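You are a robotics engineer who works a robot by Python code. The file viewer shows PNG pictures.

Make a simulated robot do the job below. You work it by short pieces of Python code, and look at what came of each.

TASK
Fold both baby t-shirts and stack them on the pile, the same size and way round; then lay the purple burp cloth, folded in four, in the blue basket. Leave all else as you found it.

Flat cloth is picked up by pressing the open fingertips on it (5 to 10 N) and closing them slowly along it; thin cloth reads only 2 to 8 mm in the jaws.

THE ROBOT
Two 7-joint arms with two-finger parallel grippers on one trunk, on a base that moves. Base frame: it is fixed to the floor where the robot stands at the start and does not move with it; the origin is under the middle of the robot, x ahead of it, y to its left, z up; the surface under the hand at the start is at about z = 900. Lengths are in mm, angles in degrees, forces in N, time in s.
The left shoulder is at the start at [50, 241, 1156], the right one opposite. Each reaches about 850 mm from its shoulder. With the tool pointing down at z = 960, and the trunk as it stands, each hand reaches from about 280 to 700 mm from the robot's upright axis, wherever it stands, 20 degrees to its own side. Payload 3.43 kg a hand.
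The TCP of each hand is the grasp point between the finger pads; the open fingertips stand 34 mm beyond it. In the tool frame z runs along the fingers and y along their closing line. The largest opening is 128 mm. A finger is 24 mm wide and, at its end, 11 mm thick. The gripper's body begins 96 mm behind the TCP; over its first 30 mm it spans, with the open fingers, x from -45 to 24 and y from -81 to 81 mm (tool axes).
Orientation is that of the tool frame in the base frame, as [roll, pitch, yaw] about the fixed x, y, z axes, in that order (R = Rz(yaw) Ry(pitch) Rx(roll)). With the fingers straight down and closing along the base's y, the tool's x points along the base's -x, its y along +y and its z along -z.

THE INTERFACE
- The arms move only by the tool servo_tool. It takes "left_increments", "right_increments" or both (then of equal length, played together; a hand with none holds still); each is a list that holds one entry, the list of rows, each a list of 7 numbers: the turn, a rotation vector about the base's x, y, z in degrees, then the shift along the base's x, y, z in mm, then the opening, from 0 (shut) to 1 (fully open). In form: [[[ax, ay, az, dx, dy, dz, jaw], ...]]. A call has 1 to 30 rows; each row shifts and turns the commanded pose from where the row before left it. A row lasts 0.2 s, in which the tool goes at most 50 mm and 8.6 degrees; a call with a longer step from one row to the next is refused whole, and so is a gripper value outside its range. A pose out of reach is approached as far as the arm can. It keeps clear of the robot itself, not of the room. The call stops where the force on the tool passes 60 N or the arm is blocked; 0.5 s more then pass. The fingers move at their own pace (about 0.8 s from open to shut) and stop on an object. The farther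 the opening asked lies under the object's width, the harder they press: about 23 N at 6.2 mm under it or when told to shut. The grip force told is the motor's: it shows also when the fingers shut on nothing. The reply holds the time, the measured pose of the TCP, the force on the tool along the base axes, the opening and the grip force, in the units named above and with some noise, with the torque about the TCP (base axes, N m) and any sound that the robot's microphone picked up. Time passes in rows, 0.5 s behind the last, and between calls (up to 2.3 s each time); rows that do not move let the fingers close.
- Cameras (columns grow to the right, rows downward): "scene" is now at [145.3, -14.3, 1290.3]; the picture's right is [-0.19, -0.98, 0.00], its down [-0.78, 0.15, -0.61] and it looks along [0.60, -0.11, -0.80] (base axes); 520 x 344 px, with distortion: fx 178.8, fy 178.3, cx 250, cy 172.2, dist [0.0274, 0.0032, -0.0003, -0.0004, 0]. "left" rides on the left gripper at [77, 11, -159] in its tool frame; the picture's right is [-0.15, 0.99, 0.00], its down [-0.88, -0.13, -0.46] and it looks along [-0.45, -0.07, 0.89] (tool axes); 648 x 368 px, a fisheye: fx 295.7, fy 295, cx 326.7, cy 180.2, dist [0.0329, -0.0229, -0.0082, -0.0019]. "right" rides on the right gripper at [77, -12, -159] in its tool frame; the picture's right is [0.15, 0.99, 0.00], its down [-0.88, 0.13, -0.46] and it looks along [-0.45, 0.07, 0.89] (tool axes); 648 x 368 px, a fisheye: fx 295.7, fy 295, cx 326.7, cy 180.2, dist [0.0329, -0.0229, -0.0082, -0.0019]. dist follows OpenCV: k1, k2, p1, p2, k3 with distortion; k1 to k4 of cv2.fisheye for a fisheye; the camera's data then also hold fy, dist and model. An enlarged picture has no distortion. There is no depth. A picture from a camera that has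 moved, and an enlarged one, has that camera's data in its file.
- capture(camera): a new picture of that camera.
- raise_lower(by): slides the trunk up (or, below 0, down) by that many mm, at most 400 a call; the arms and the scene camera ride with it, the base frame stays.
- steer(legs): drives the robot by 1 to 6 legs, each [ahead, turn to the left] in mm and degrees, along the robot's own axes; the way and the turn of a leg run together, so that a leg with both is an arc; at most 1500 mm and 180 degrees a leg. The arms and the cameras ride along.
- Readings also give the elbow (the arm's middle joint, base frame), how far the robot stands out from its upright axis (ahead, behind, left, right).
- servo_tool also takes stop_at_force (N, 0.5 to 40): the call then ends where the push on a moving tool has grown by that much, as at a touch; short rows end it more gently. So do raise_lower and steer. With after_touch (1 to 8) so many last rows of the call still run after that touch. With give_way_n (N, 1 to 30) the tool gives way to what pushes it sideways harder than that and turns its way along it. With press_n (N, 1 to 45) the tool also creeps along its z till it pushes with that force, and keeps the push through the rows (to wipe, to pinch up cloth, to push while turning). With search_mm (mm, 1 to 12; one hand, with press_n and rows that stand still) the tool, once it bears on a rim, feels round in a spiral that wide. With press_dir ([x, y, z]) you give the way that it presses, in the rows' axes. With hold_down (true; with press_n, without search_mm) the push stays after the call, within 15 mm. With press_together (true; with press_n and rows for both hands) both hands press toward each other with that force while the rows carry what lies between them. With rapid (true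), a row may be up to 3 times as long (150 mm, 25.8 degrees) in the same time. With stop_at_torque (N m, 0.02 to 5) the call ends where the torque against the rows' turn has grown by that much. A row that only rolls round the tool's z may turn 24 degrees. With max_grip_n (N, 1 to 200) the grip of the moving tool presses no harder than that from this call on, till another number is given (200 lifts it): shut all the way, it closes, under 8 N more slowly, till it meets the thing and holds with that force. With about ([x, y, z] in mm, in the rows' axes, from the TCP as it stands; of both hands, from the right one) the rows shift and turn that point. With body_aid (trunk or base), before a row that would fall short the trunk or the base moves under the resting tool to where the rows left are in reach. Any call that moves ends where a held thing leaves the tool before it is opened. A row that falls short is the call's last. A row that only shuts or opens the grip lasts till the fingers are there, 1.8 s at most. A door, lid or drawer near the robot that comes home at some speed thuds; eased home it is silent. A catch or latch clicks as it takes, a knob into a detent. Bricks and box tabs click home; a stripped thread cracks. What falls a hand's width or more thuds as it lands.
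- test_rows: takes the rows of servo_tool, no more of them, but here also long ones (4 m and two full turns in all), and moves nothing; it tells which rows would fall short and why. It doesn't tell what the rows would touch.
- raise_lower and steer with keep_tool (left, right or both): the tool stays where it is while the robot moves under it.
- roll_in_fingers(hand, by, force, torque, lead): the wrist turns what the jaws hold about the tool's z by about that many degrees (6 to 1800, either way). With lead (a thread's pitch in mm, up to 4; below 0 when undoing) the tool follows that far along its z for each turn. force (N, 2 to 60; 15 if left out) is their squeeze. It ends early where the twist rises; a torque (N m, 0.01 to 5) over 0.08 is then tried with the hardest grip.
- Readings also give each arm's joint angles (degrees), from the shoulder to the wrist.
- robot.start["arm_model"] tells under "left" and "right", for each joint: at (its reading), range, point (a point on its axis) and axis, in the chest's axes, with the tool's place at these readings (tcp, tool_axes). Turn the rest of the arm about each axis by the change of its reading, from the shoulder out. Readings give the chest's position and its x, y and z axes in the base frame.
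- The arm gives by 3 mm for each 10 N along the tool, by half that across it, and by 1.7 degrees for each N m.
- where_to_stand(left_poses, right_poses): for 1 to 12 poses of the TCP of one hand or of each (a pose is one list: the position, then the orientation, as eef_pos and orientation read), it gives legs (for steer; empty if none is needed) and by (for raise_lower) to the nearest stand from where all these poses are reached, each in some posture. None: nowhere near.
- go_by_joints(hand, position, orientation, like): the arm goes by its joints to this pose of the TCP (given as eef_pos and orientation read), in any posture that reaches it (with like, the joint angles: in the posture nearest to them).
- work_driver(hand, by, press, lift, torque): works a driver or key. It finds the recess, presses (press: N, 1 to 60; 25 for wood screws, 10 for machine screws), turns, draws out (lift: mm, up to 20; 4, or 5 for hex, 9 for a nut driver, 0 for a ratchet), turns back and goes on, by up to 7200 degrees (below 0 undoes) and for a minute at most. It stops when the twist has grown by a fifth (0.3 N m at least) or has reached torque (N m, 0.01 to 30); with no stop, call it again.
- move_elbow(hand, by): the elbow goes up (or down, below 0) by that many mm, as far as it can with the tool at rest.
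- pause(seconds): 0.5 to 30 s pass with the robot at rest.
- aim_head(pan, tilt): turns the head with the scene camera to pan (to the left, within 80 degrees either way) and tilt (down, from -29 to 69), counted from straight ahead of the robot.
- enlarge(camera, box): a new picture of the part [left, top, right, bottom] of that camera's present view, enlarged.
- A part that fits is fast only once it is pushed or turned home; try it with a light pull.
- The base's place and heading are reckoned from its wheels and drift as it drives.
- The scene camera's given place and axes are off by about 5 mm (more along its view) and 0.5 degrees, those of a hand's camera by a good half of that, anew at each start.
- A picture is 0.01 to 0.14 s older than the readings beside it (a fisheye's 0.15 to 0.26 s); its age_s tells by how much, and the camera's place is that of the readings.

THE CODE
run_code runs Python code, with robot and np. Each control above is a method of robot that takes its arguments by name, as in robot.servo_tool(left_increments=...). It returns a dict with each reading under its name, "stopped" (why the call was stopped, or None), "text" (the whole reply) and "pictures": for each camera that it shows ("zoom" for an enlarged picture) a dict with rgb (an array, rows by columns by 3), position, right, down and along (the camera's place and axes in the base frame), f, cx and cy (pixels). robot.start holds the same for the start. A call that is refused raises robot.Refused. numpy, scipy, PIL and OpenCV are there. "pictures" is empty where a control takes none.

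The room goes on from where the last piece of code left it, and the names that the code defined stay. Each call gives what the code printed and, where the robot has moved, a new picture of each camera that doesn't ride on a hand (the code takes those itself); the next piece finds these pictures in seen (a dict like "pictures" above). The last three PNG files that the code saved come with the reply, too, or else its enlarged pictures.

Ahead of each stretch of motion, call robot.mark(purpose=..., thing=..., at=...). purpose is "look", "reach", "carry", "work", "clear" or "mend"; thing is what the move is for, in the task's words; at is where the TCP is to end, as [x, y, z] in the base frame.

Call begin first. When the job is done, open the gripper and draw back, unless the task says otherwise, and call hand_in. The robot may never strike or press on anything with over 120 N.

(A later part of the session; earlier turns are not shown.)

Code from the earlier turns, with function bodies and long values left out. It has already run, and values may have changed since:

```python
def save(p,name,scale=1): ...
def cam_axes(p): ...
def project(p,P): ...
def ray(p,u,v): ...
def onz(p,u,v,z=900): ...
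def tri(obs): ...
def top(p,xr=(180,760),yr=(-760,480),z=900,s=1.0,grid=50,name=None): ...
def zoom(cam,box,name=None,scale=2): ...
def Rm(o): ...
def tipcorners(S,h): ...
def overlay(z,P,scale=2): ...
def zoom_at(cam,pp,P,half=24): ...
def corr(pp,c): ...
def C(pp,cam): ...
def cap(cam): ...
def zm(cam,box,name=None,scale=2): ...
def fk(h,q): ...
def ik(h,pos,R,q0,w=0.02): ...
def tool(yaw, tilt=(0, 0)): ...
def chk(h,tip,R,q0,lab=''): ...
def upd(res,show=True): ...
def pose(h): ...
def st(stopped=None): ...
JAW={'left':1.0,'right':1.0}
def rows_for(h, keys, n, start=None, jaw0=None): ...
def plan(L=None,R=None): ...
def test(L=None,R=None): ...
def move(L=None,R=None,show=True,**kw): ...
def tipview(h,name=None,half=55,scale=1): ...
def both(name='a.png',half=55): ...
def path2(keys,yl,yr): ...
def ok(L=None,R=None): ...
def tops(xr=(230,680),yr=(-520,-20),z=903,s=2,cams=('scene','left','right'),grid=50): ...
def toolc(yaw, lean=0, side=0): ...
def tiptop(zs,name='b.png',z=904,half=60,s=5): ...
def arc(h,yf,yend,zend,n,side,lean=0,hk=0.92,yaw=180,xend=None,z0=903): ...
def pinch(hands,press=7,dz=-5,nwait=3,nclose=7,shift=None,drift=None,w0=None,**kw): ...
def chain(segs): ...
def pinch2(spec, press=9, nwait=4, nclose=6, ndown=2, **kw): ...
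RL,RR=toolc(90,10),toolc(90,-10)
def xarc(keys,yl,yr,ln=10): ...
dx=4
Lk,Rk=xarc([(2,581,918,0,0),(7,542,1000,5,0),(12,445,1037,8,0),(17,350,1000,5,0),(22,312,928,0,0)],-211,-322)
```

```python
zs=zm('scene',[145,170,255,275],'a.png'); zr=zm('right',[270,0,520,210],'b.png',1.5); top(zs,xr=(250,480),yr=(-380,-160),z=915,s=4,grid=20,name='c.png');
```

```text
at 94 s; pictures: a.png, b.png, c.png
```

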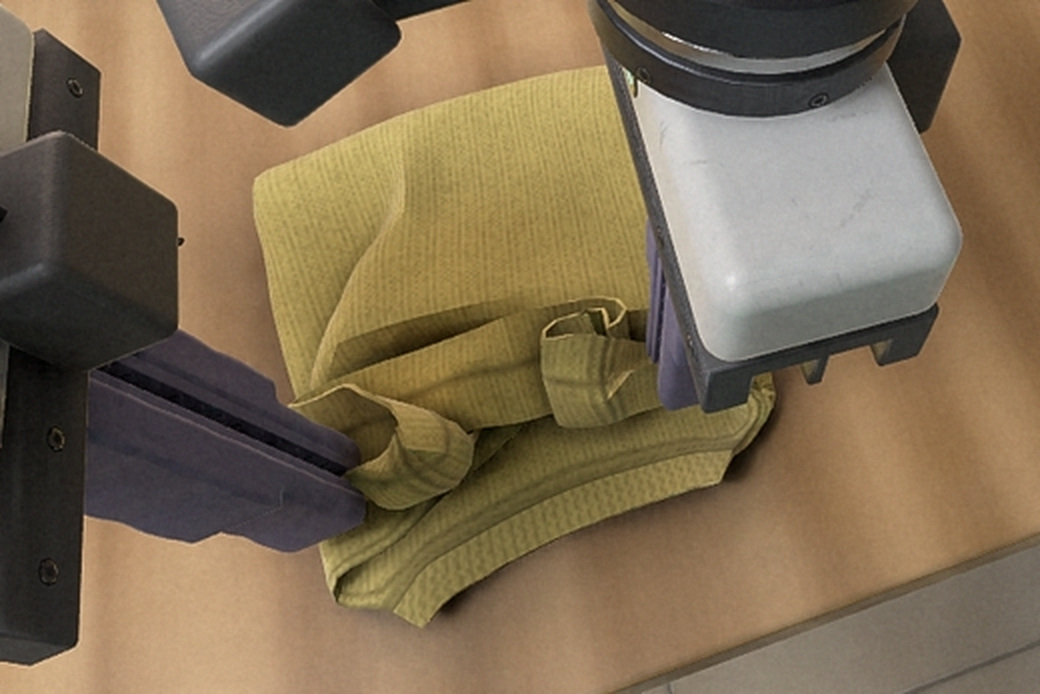

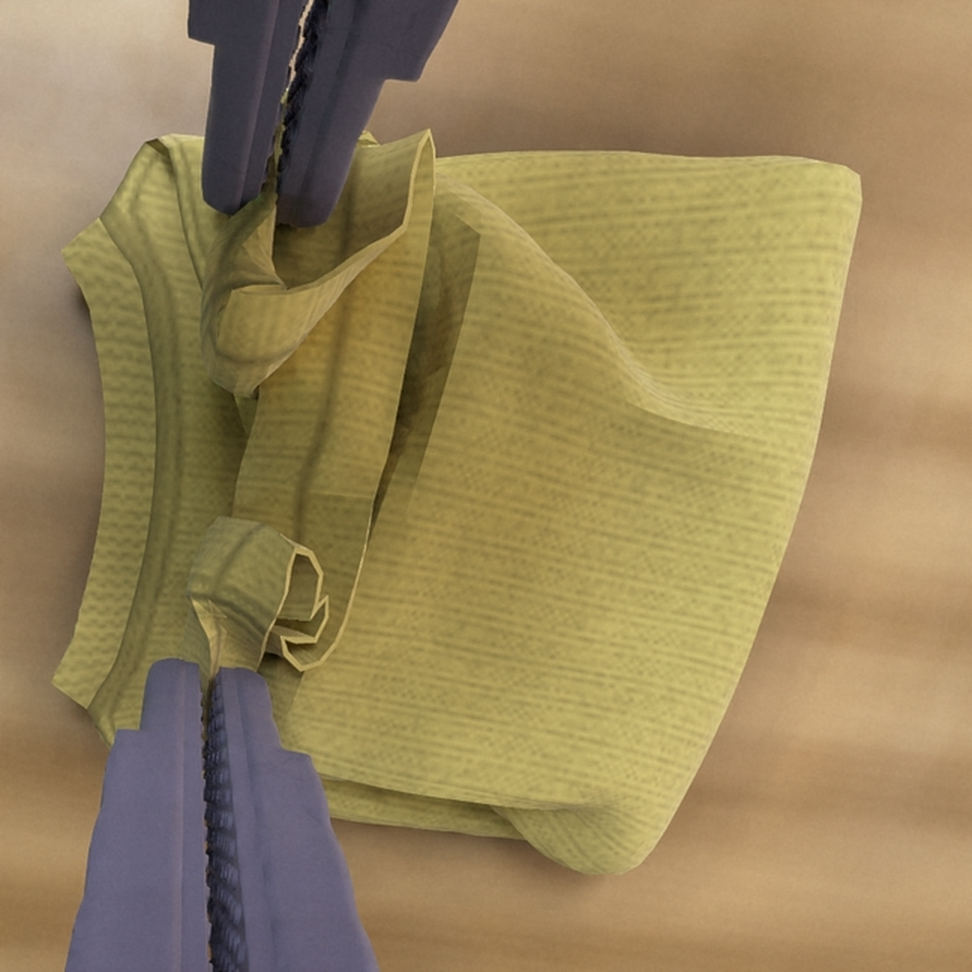

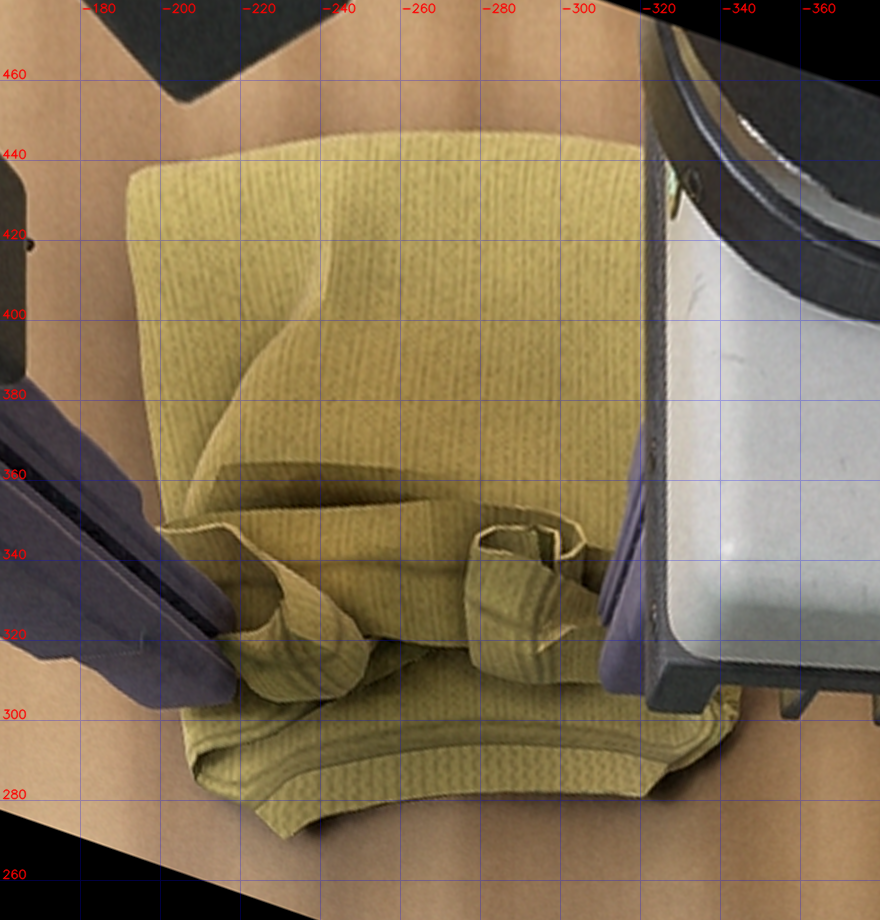

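```python
dx=3
Lk,Rk=xarc([(4,311,925,0,14),(8,314,958,0,14),(12,372,960,0,14)],-211,-322)
if ok(Lk,Rk):
    robot.mark(purpose='clear',thing='yellow baby t-shirt',at=[372,-205,993])
    move(Lk,Rk); zs=zm('scene',[145,170,255,275],'a.png'); zr=zm('right',[190,20,440,250],'b.png',1.5); zl=zm('left',[190,80,440,300],'c.png',1.5)
```

```text
every row is in reach
t 97.2 stopped None base [27.0, -284.6, -7.9] chest [26.8, -284.5, 1156.3]
  left tip [ 371.7 -211.3  959.8] ori [-179.9, 9.5, 89.8] F [-0.2, -0.2, 1.5] w 14.0 g 0.2 q [88, 46, -73, 130, 99, -94, 2]
  right tip [ 374.8 -321.8  959.2] ori [-179.7, -10.2, 89.9] F [-2.2, -0.3, -1.7] w 13.8 g 0.0 q [106, 21, -93, 112, -74, 77, -9]
at 97 s; pictures: scene, a.png, b.png, c.png
```

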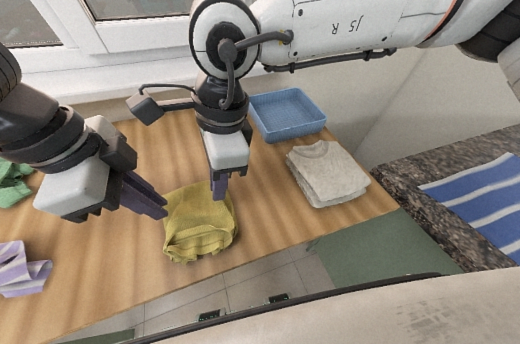

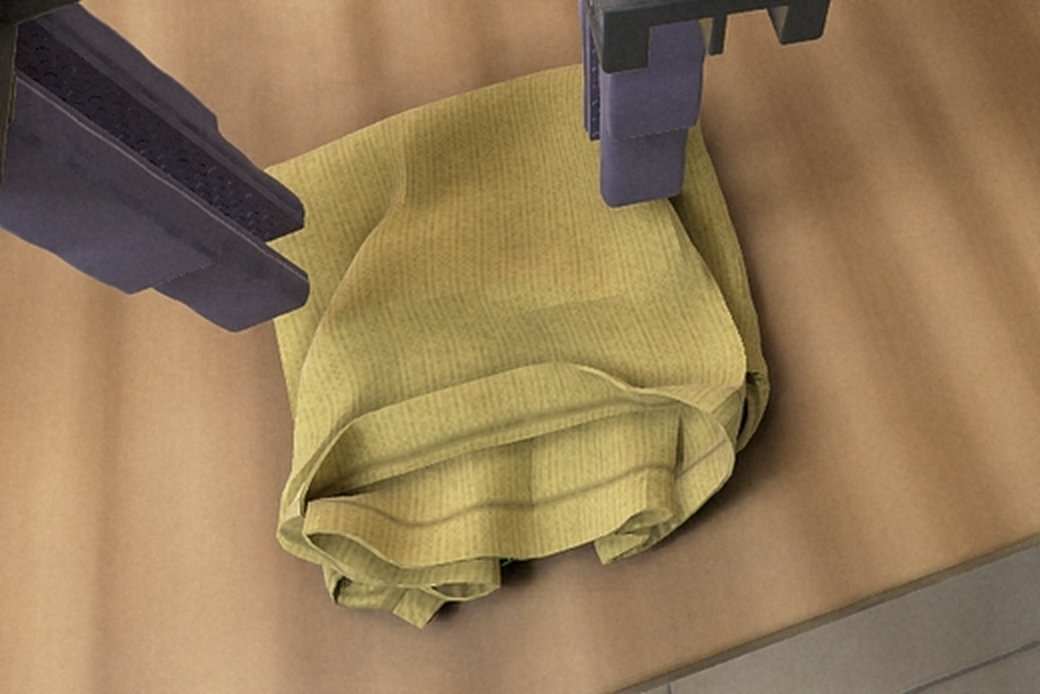

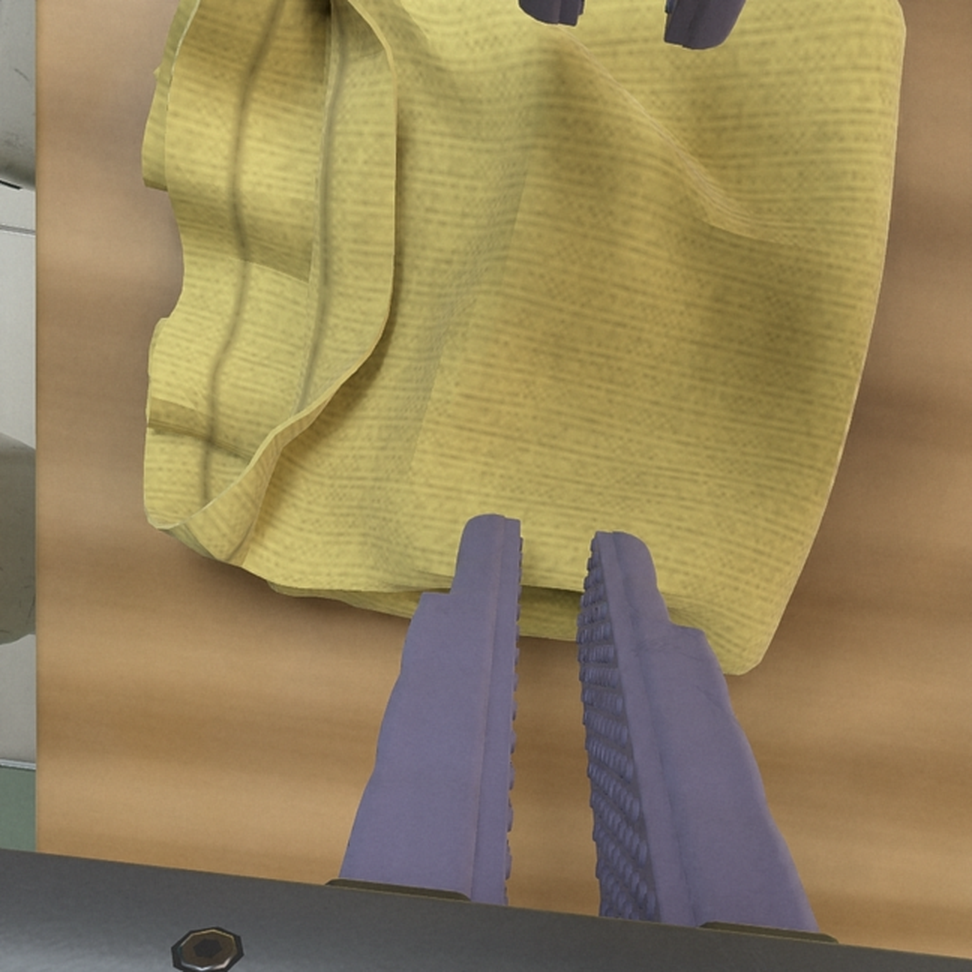

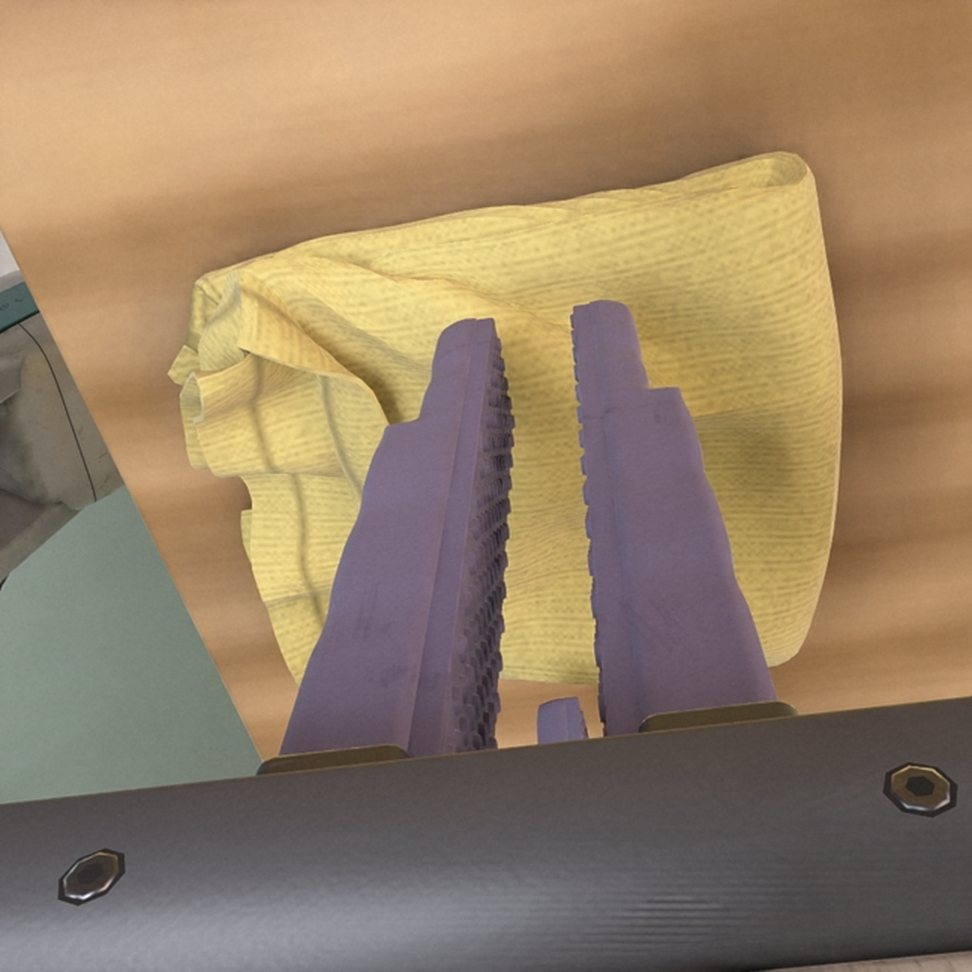

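```python
top(zr,xr=(250,480),yr=(-380,-160),z=915,s=4,grid=20,name='a.png');
zp=zm('scene',[275,130,380,215],'b.png'); top(zp,xr=(260,500),yr=(-700,-480),z=935,s=4,grid=20,name='c.png');
```

```text
at 97 s; pictures: a.png, b.png, c.png
```

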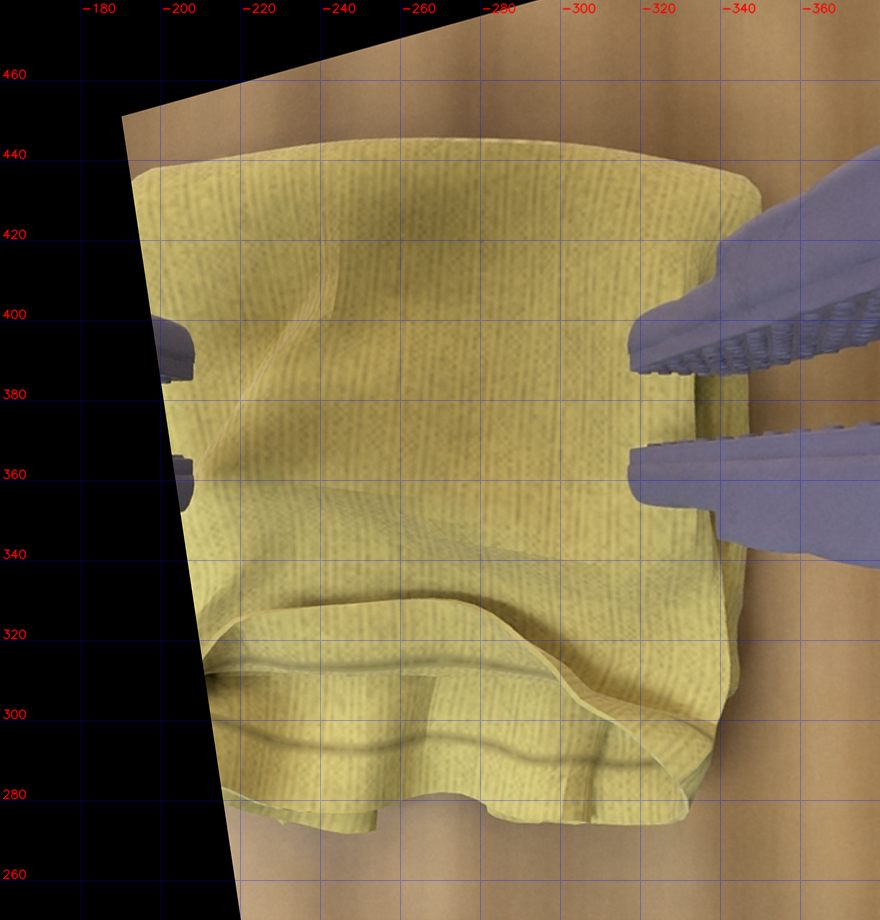

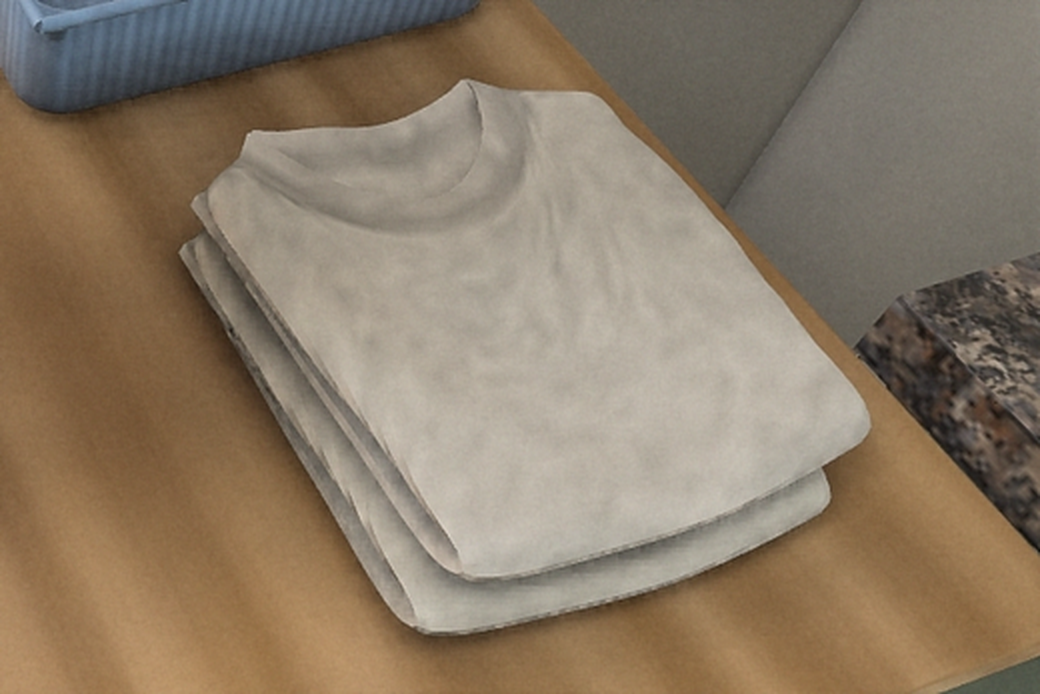

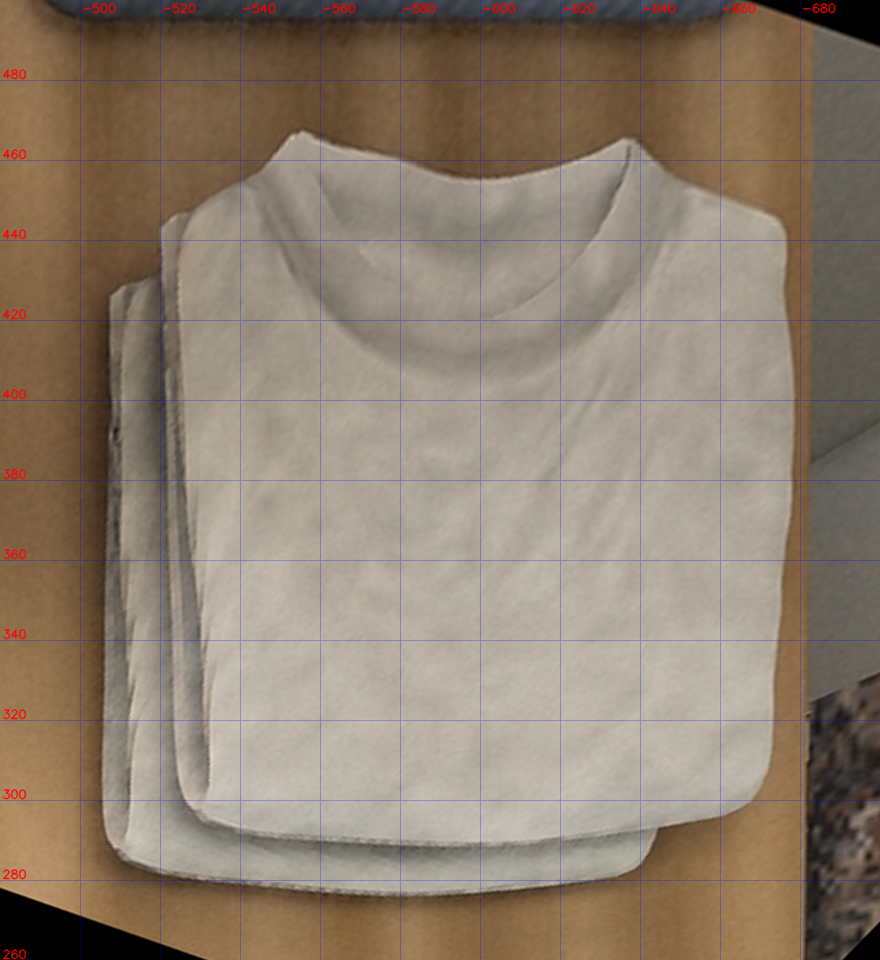

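```python
Lk=[(5,[420,-212,950],RL,40),(8,[423,-212,926],RL,40)]
Rk=[(5,[420,-328,950],RR,40),(8,[423,-328,926],RR,40)]
if ok(Lk,Rk):
    robot.mark(purpose='reach',thing='yellow baby t-shirt',at=[423,-206,941])
    move(Lk,Rk); a,b=both(half=80); tiptop({'left':a,'right':b},z=915)
```

```text
every row is in reach
t 99.2 stopped None base [27.0, -284.6, -7.9] chest [26.8, -284.5, 1157.6]
  left tip [ 422.9 -211.9  926.5] ori [-179.9, 10.1, 90.3] F [-1.8, -1.9, 0.6] w 40.2 g 0.1 q [84, 46, -76, 121, 93, -90, -7]
  right tip [ 422.8 -328.6  926.7] ori [-179.9, -10.0, 90.0] F [0.9, -0.7, 1.1] w 39.8 g 0.1 q [102, 20, -97, 103, -77, 75, -17]
at 99 s; pictures: scene, a.png, b.png
```

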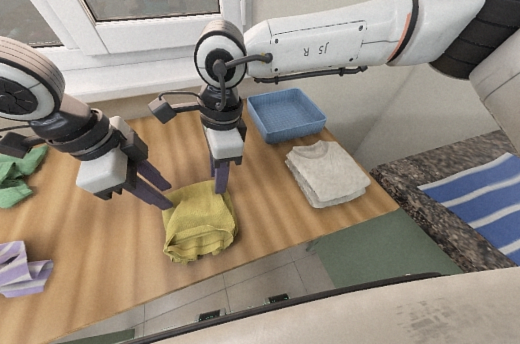

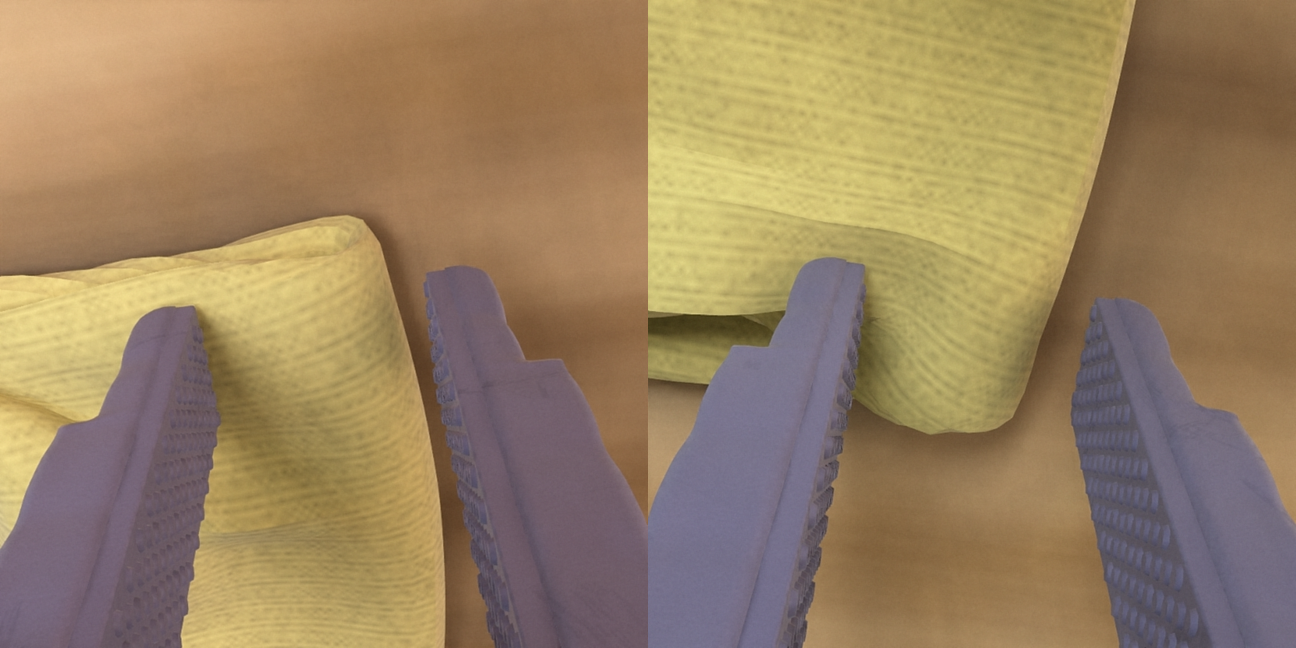

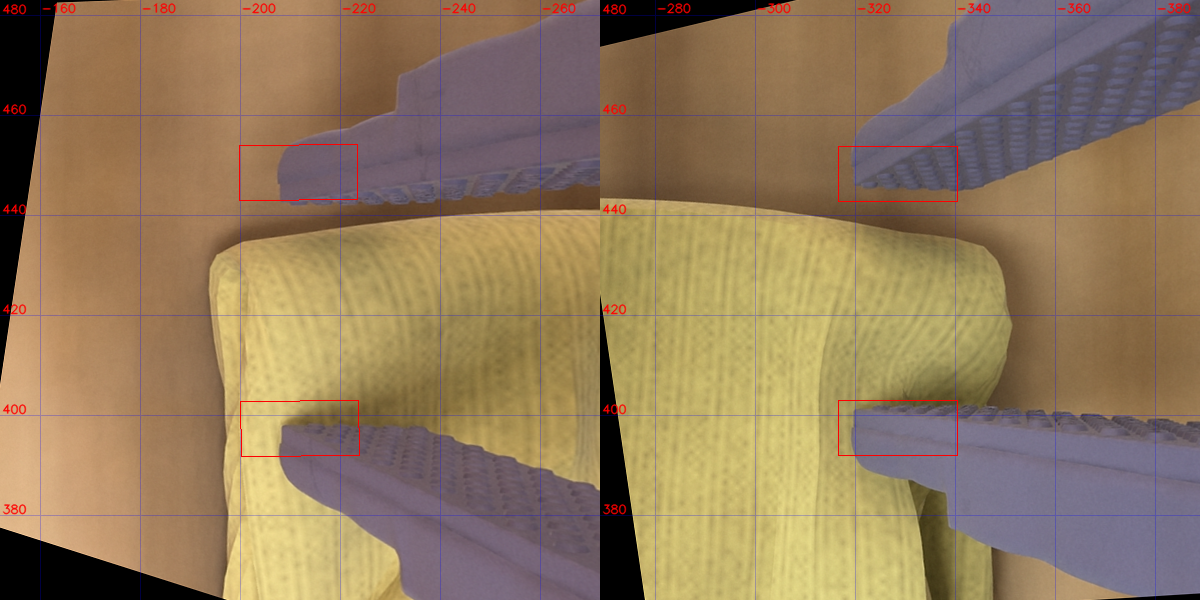

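```python
res=pinch2({'left':([421,-212,911],RL),'right':([421,-323,911],RR)},ndown=3,nclose=5,press=8)
a,b=both(half=80)
```

```text
t 103.0 stopped None base [27.0, -284.6, -7.9] chest [26.1, -284.5, 1157.7]
  left tip [ 421.5 -213.3  909.1] ori [179.6, 10.4, 89.6] F [-0.7, -0.9, 8.2] w 8.5 g 13.2 q [82, 47, -78, 122, 90, -88, -8]
  right tip [ 421.2 -320.8  907.6] ori [179.7, -10.0, 90.1] F [-0.6, -0.1, 7.9] w 8.1 g 20.5 q [100, 19, -98, 103, -79, 73, -15]
at 103 s; pictures: scene, a.png
```

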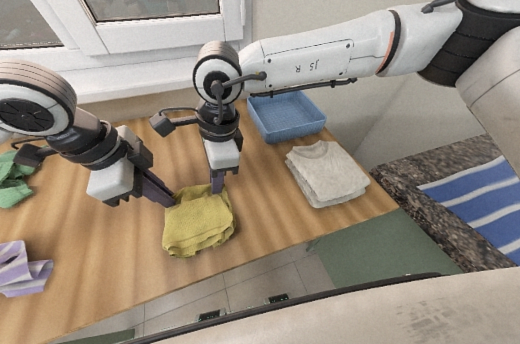

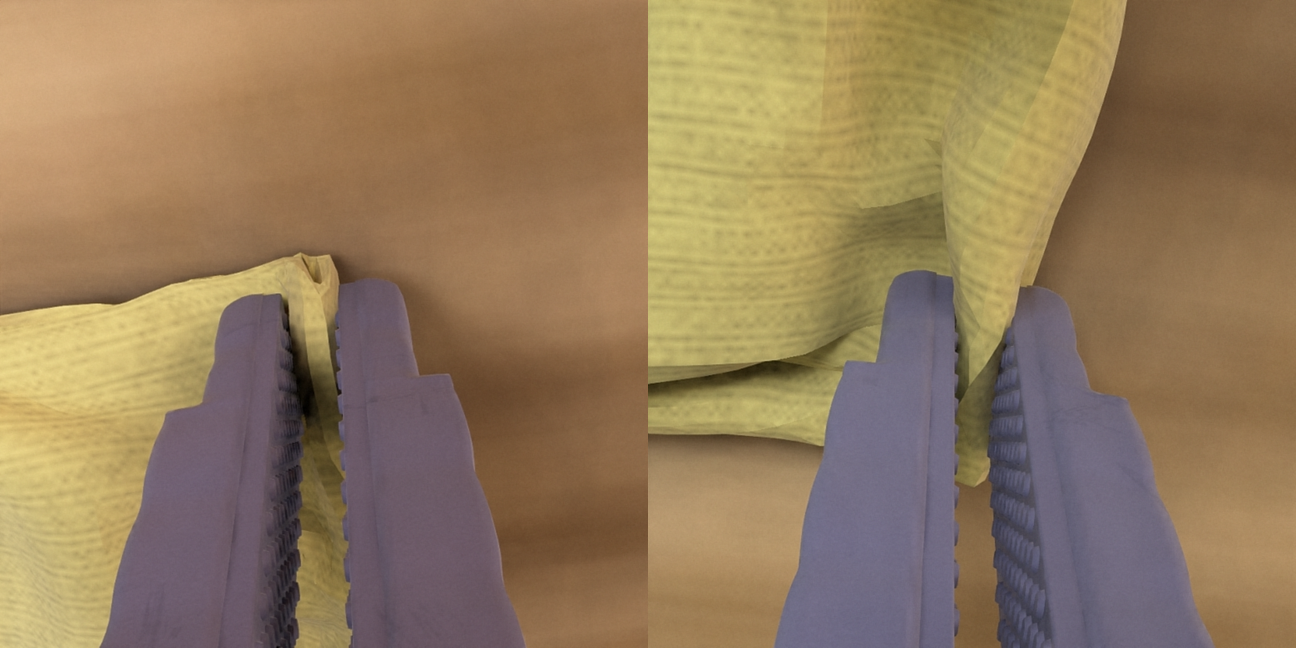

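```python
dx=0
Lk,Rk=xarc([(3,420,935,0,0),(9,435,1050,10,0),(14,490,1135,24,0)],-213,-323)
if ok(Lk,Rk):
    robot.mark(purpose='carry',thing='yellow baby t-shirt',at=[305,-540,985])
    move(Lk,Rk); zs=zm('scene',[120,30,300,190],'a.png'); save(cap('left'),'b.png',2)
```

```text
every row is in reach
t 106.3 stopped None base [27.0, -284.6, -7.9] chest [26.9, -284.4, 1156.6]
  left tip [ 489.7 -213.  1131.7] ori [156.3, 9.9, 90.3] F [0.2, -2.0, 2.3] w 7.6 g 10.5 q [111, 41, -70, 114, 96, -102, -5]
  right tip [ 489.3 -323.4 1130.9] ori [156.2, -10.0, 89.8] F [0.2, 0.5, -2.6] w 7.4 g 19.6 q [122, 19, -87, 97, -78, 83, -14]
at 107 s; pictures: scene, a.png, b.png
```

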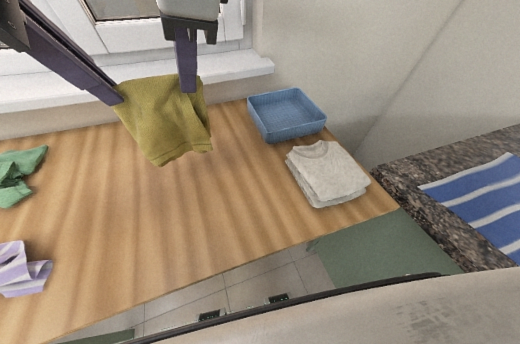

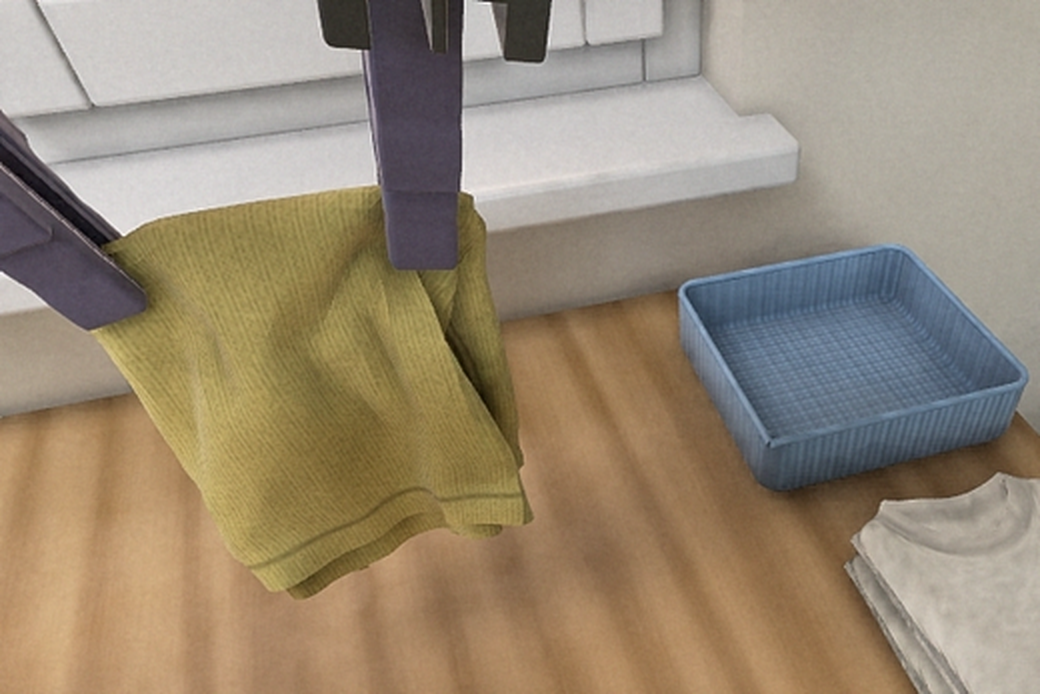

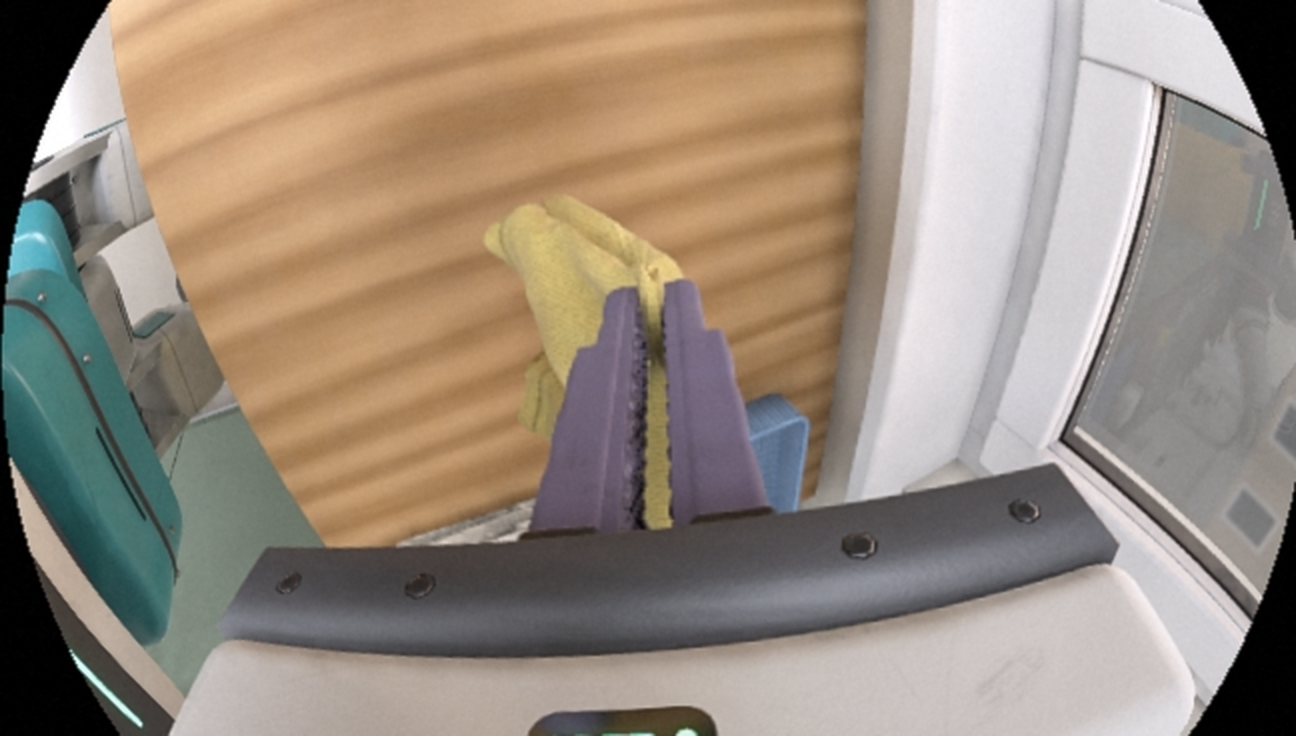

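```python
res=robot.steer(legs=[[0,-27]]); upd(res)
zs=zm('scene',[130,60,300,250],'a.png'); top(cap('scene'),xr=(230,560),yr=(-720,-440),z=935,s=3,grid=20,name='b.png')
yl,yr=-544,-654
chain([{'left':([475,yl,1115],toolc(90,10,26)),'right':([475,yr,1115],toolc(90,-10,26))},
       {'left':([400,yl,1030],toolc(90,10,28)),'right':([400,yr,1030],toolc(90,-10,28))},
       {'left':([312,yl,955],toolc(90,10,25)),'right':([312,yr,955],toolc(90,-10,25))},
       {'left':([275,yl,960],toolc(90,10,15)),'right':([275,yr,960],toolc(90,-10,15))}]);
```

```text
t 109.9 stopped None base [24.4, -286.8, -34.9] chest [27.2, -284.2, 1156.6]
  left tip [ 472.5 -429.7 1131.4] ori [156.3, 9.9, 63.5] F [-1.9, -1.1, 1.8] w 7.6 g 10.2 q [111, 41, -70, 114, 96, -102, -5]
  right tip [ 422.6 -528.6 1130.2] ori [156.2, -9.9, 62.6] F [0.2, -0.4, -2.3] w 7.1 g 18.9 q [122, 18, -87, 97, -78, 83, -14]
every row is in reach
at 111 s; pictures: scene, a.png, b.png
```

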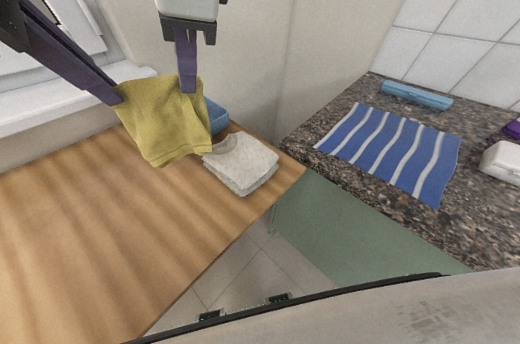

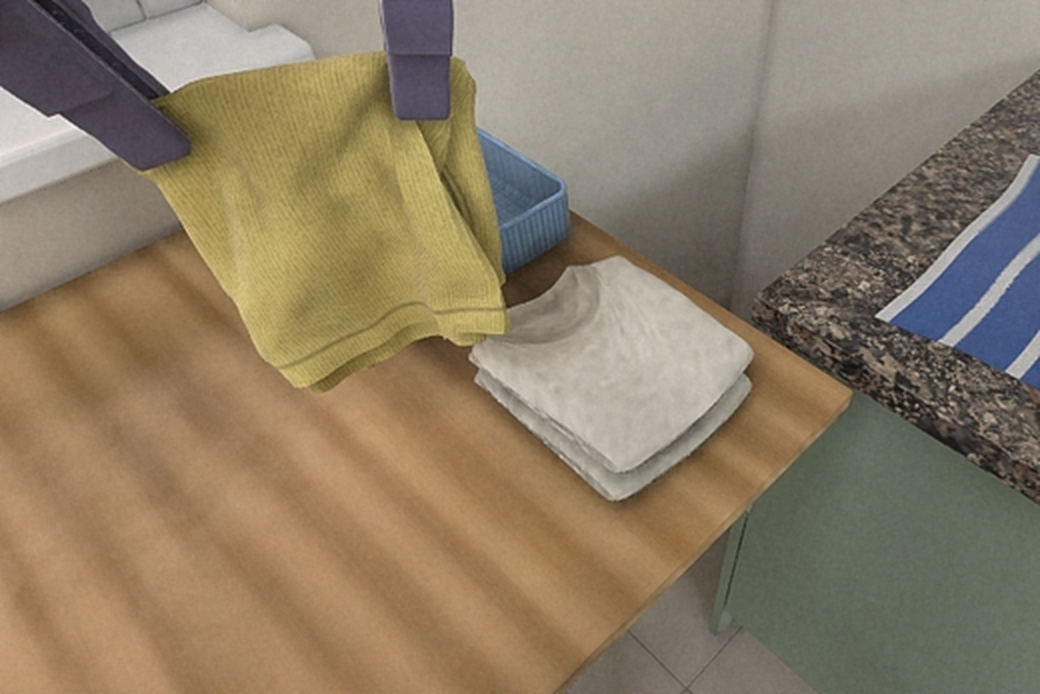

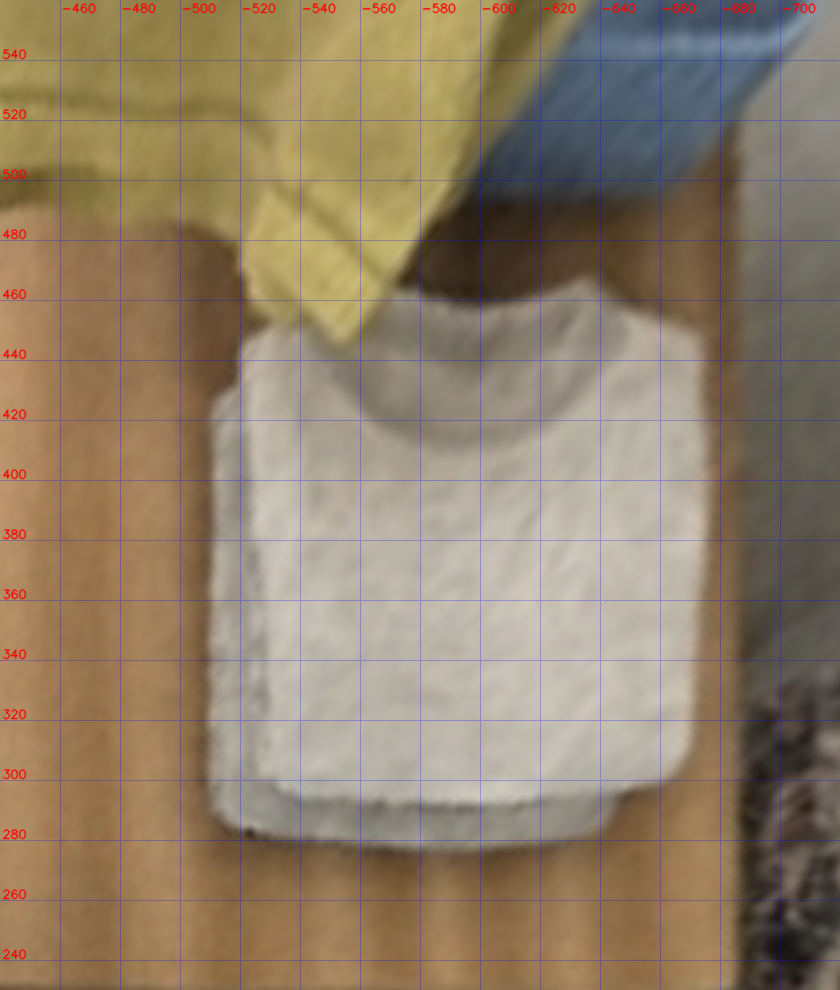

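```python
yl,yr=-540,-651
Lk,Rk=xarc([(10,488,1122,24,0)],yl,yr)
if ok(Lk,Rk):
    move(Lk,Rk); zs=zm('scene',[170,60,310,210],'a.png'); zl=zm('left',[200,60,400,260],'b.png',1.5); zr=zm('right',[220,0,440,200],'c.png',1.5)
```

```text
every row is in reach
t 113.1 stopped None base [24.3, -286.8, -34.9] chest [26.9, -284.6, 1156.9]
  left tip [ 487.2 -540.8 1122.2] ori [155.7, 10.0, 89.7] F [-1.8, -0.5, 1.2] w 7.6 g 10.1 q [115, 15, -83, 88, 87, -102, 18]
  right tip [ 487.3 -651.2 1122.1] ori [155.9, -10.0, 90.0] F [-1.2, 1.4, -0.5] w 7.1 g 19.2 q [110, 22, -83, 69, -75, 84, -72]
at 114 s; pictures: scene, a.png, b.png, c.png
```

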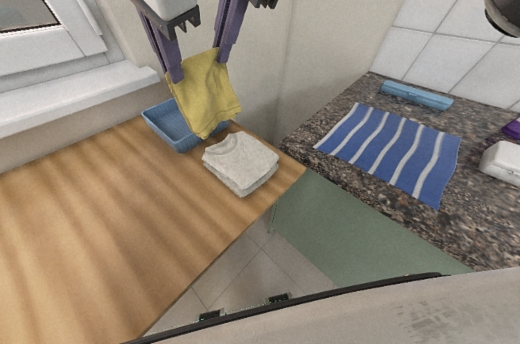

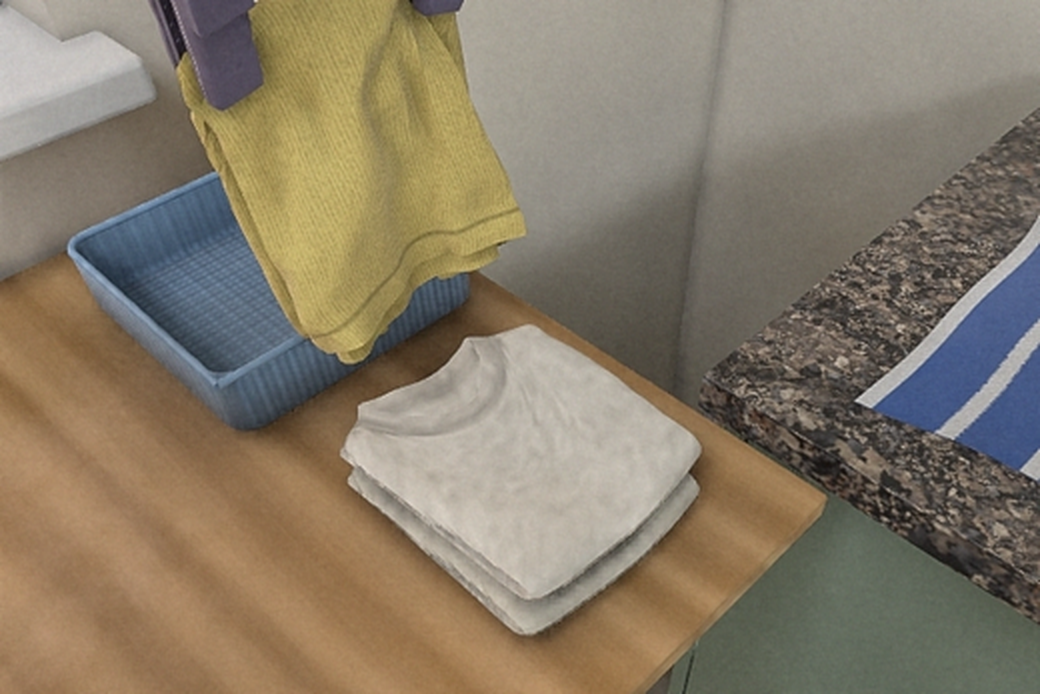

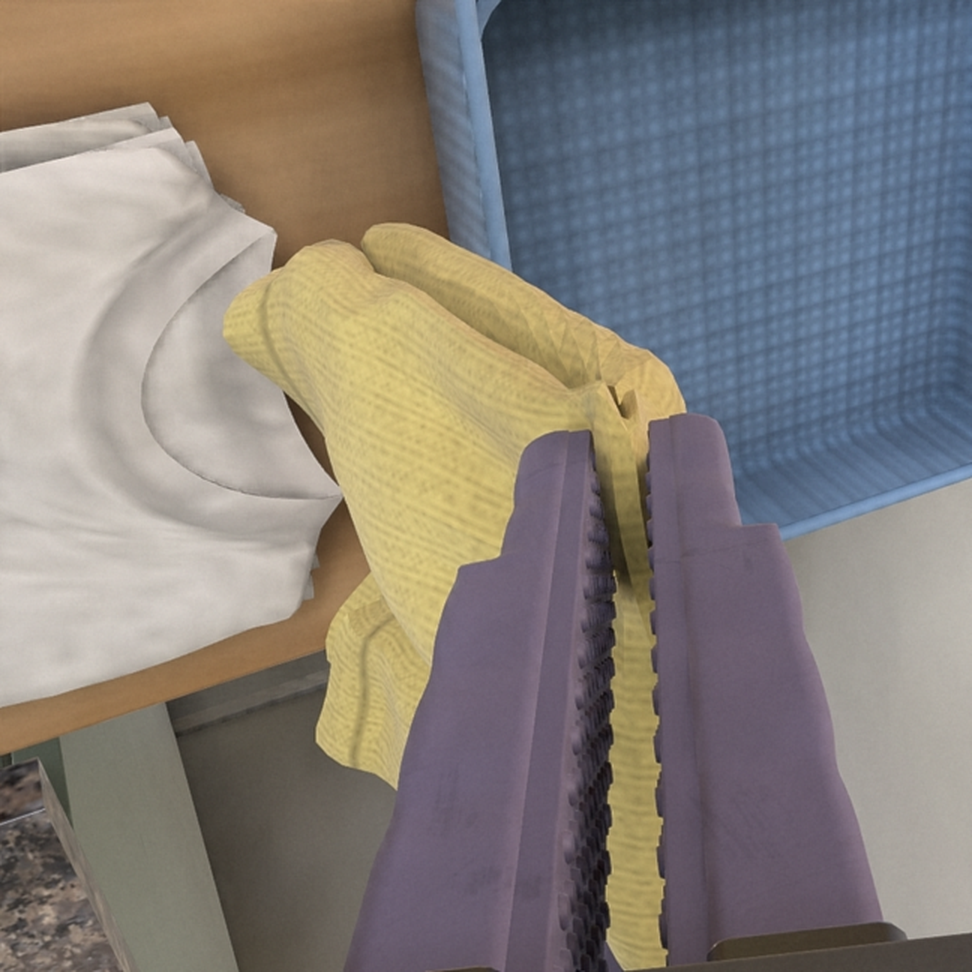

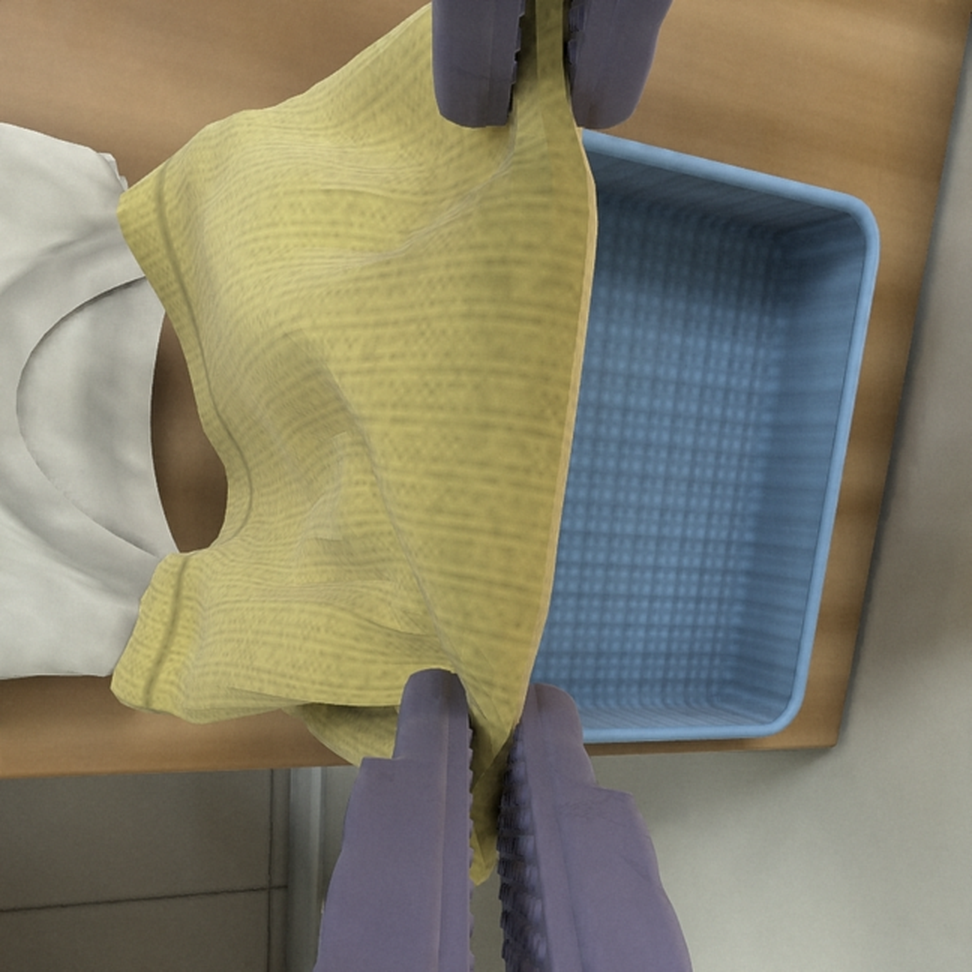

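```python
print('hem R',tri([(zs,526/2,236/2),(zr,112/1.5,692/1.5)]), tri([(zs,526/2,236/2),(zl,316/1.5,738/1.5)]))
print('hem L',tri([(zs,338/2,353/2),(zr,117/1.5,208/1.5)]), tri([(zs,338/2,353/2),(zl,224/1.5,325/1.5)]))
print('pile neckR',tri([(zs,466/2,337/2),(zl,341/1.5,494/1.5)]),'neckL',tri([(zs,358/2,403/2),(zl,275/1.5,230/1.5)]))
```

```text
hem R (array([ 436.14, -664.31, 1008.28]), [0.437525256163451, 0.43752525616326193]) (array([ 435.07, -663.35, 1009.89]), [0.7270873303997784, 0.7270873303996285])
hem L (array([ 446.49, -544.15,  991.82]), [6.028188316247362, 6.028188316247384]) (array([ 442.66, -541.88, 1001.83]), [6.167884796522513, 6.16788479652251])
pile neckR (array([ 468.23, -638.21,  932.81]), [0.9321222309686159, 0.932122230968707]) neckL (array([ 467.62, -552.43,  935.93]), [0.8119702852639811, 0.8119702852639361])
at 114 s; pictures: none, as the robot has not moved
```

```python
Lk,Rk=xarc([(4,499,1085,32,0),(7,492,1064,35,0),(11,445,1055,35,0),(15,392,1020,33,0),(19,345,978,29,0),(23,316,957,26,0)],yl,yr)
if ok(Lk,Rk):
    move(Lk,Rk); zs=zm('scene',[185,115,305,215],'a.png'); save(cap('left'),'b.png',2); save(cap('right'),'c.png',2)
```

```text
every row is in reach
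t 118.8 stopped None base [24.4, -286.8, -34.9] chest [27.1, -284.4, 1156.0]
  left tip [ 316.7 -539.9  957.8] ori [154.0, 9.9, 90.3] F [-1.5, -1.8, 3.0] w 7.8 g 10.6 q [107, -3, -94, 109, 82, -97, 58]
  right tip [ 316.9 -651.2  957.1] ori [154.2, -10.1, 89.7] F [1.0, -0.3, 0.5] w 7.4 g 19.0 q [98, 59, -91, 123, -88, 66, -58]
at 119 s; pictures: scene, a.png, b.png, c.png
```

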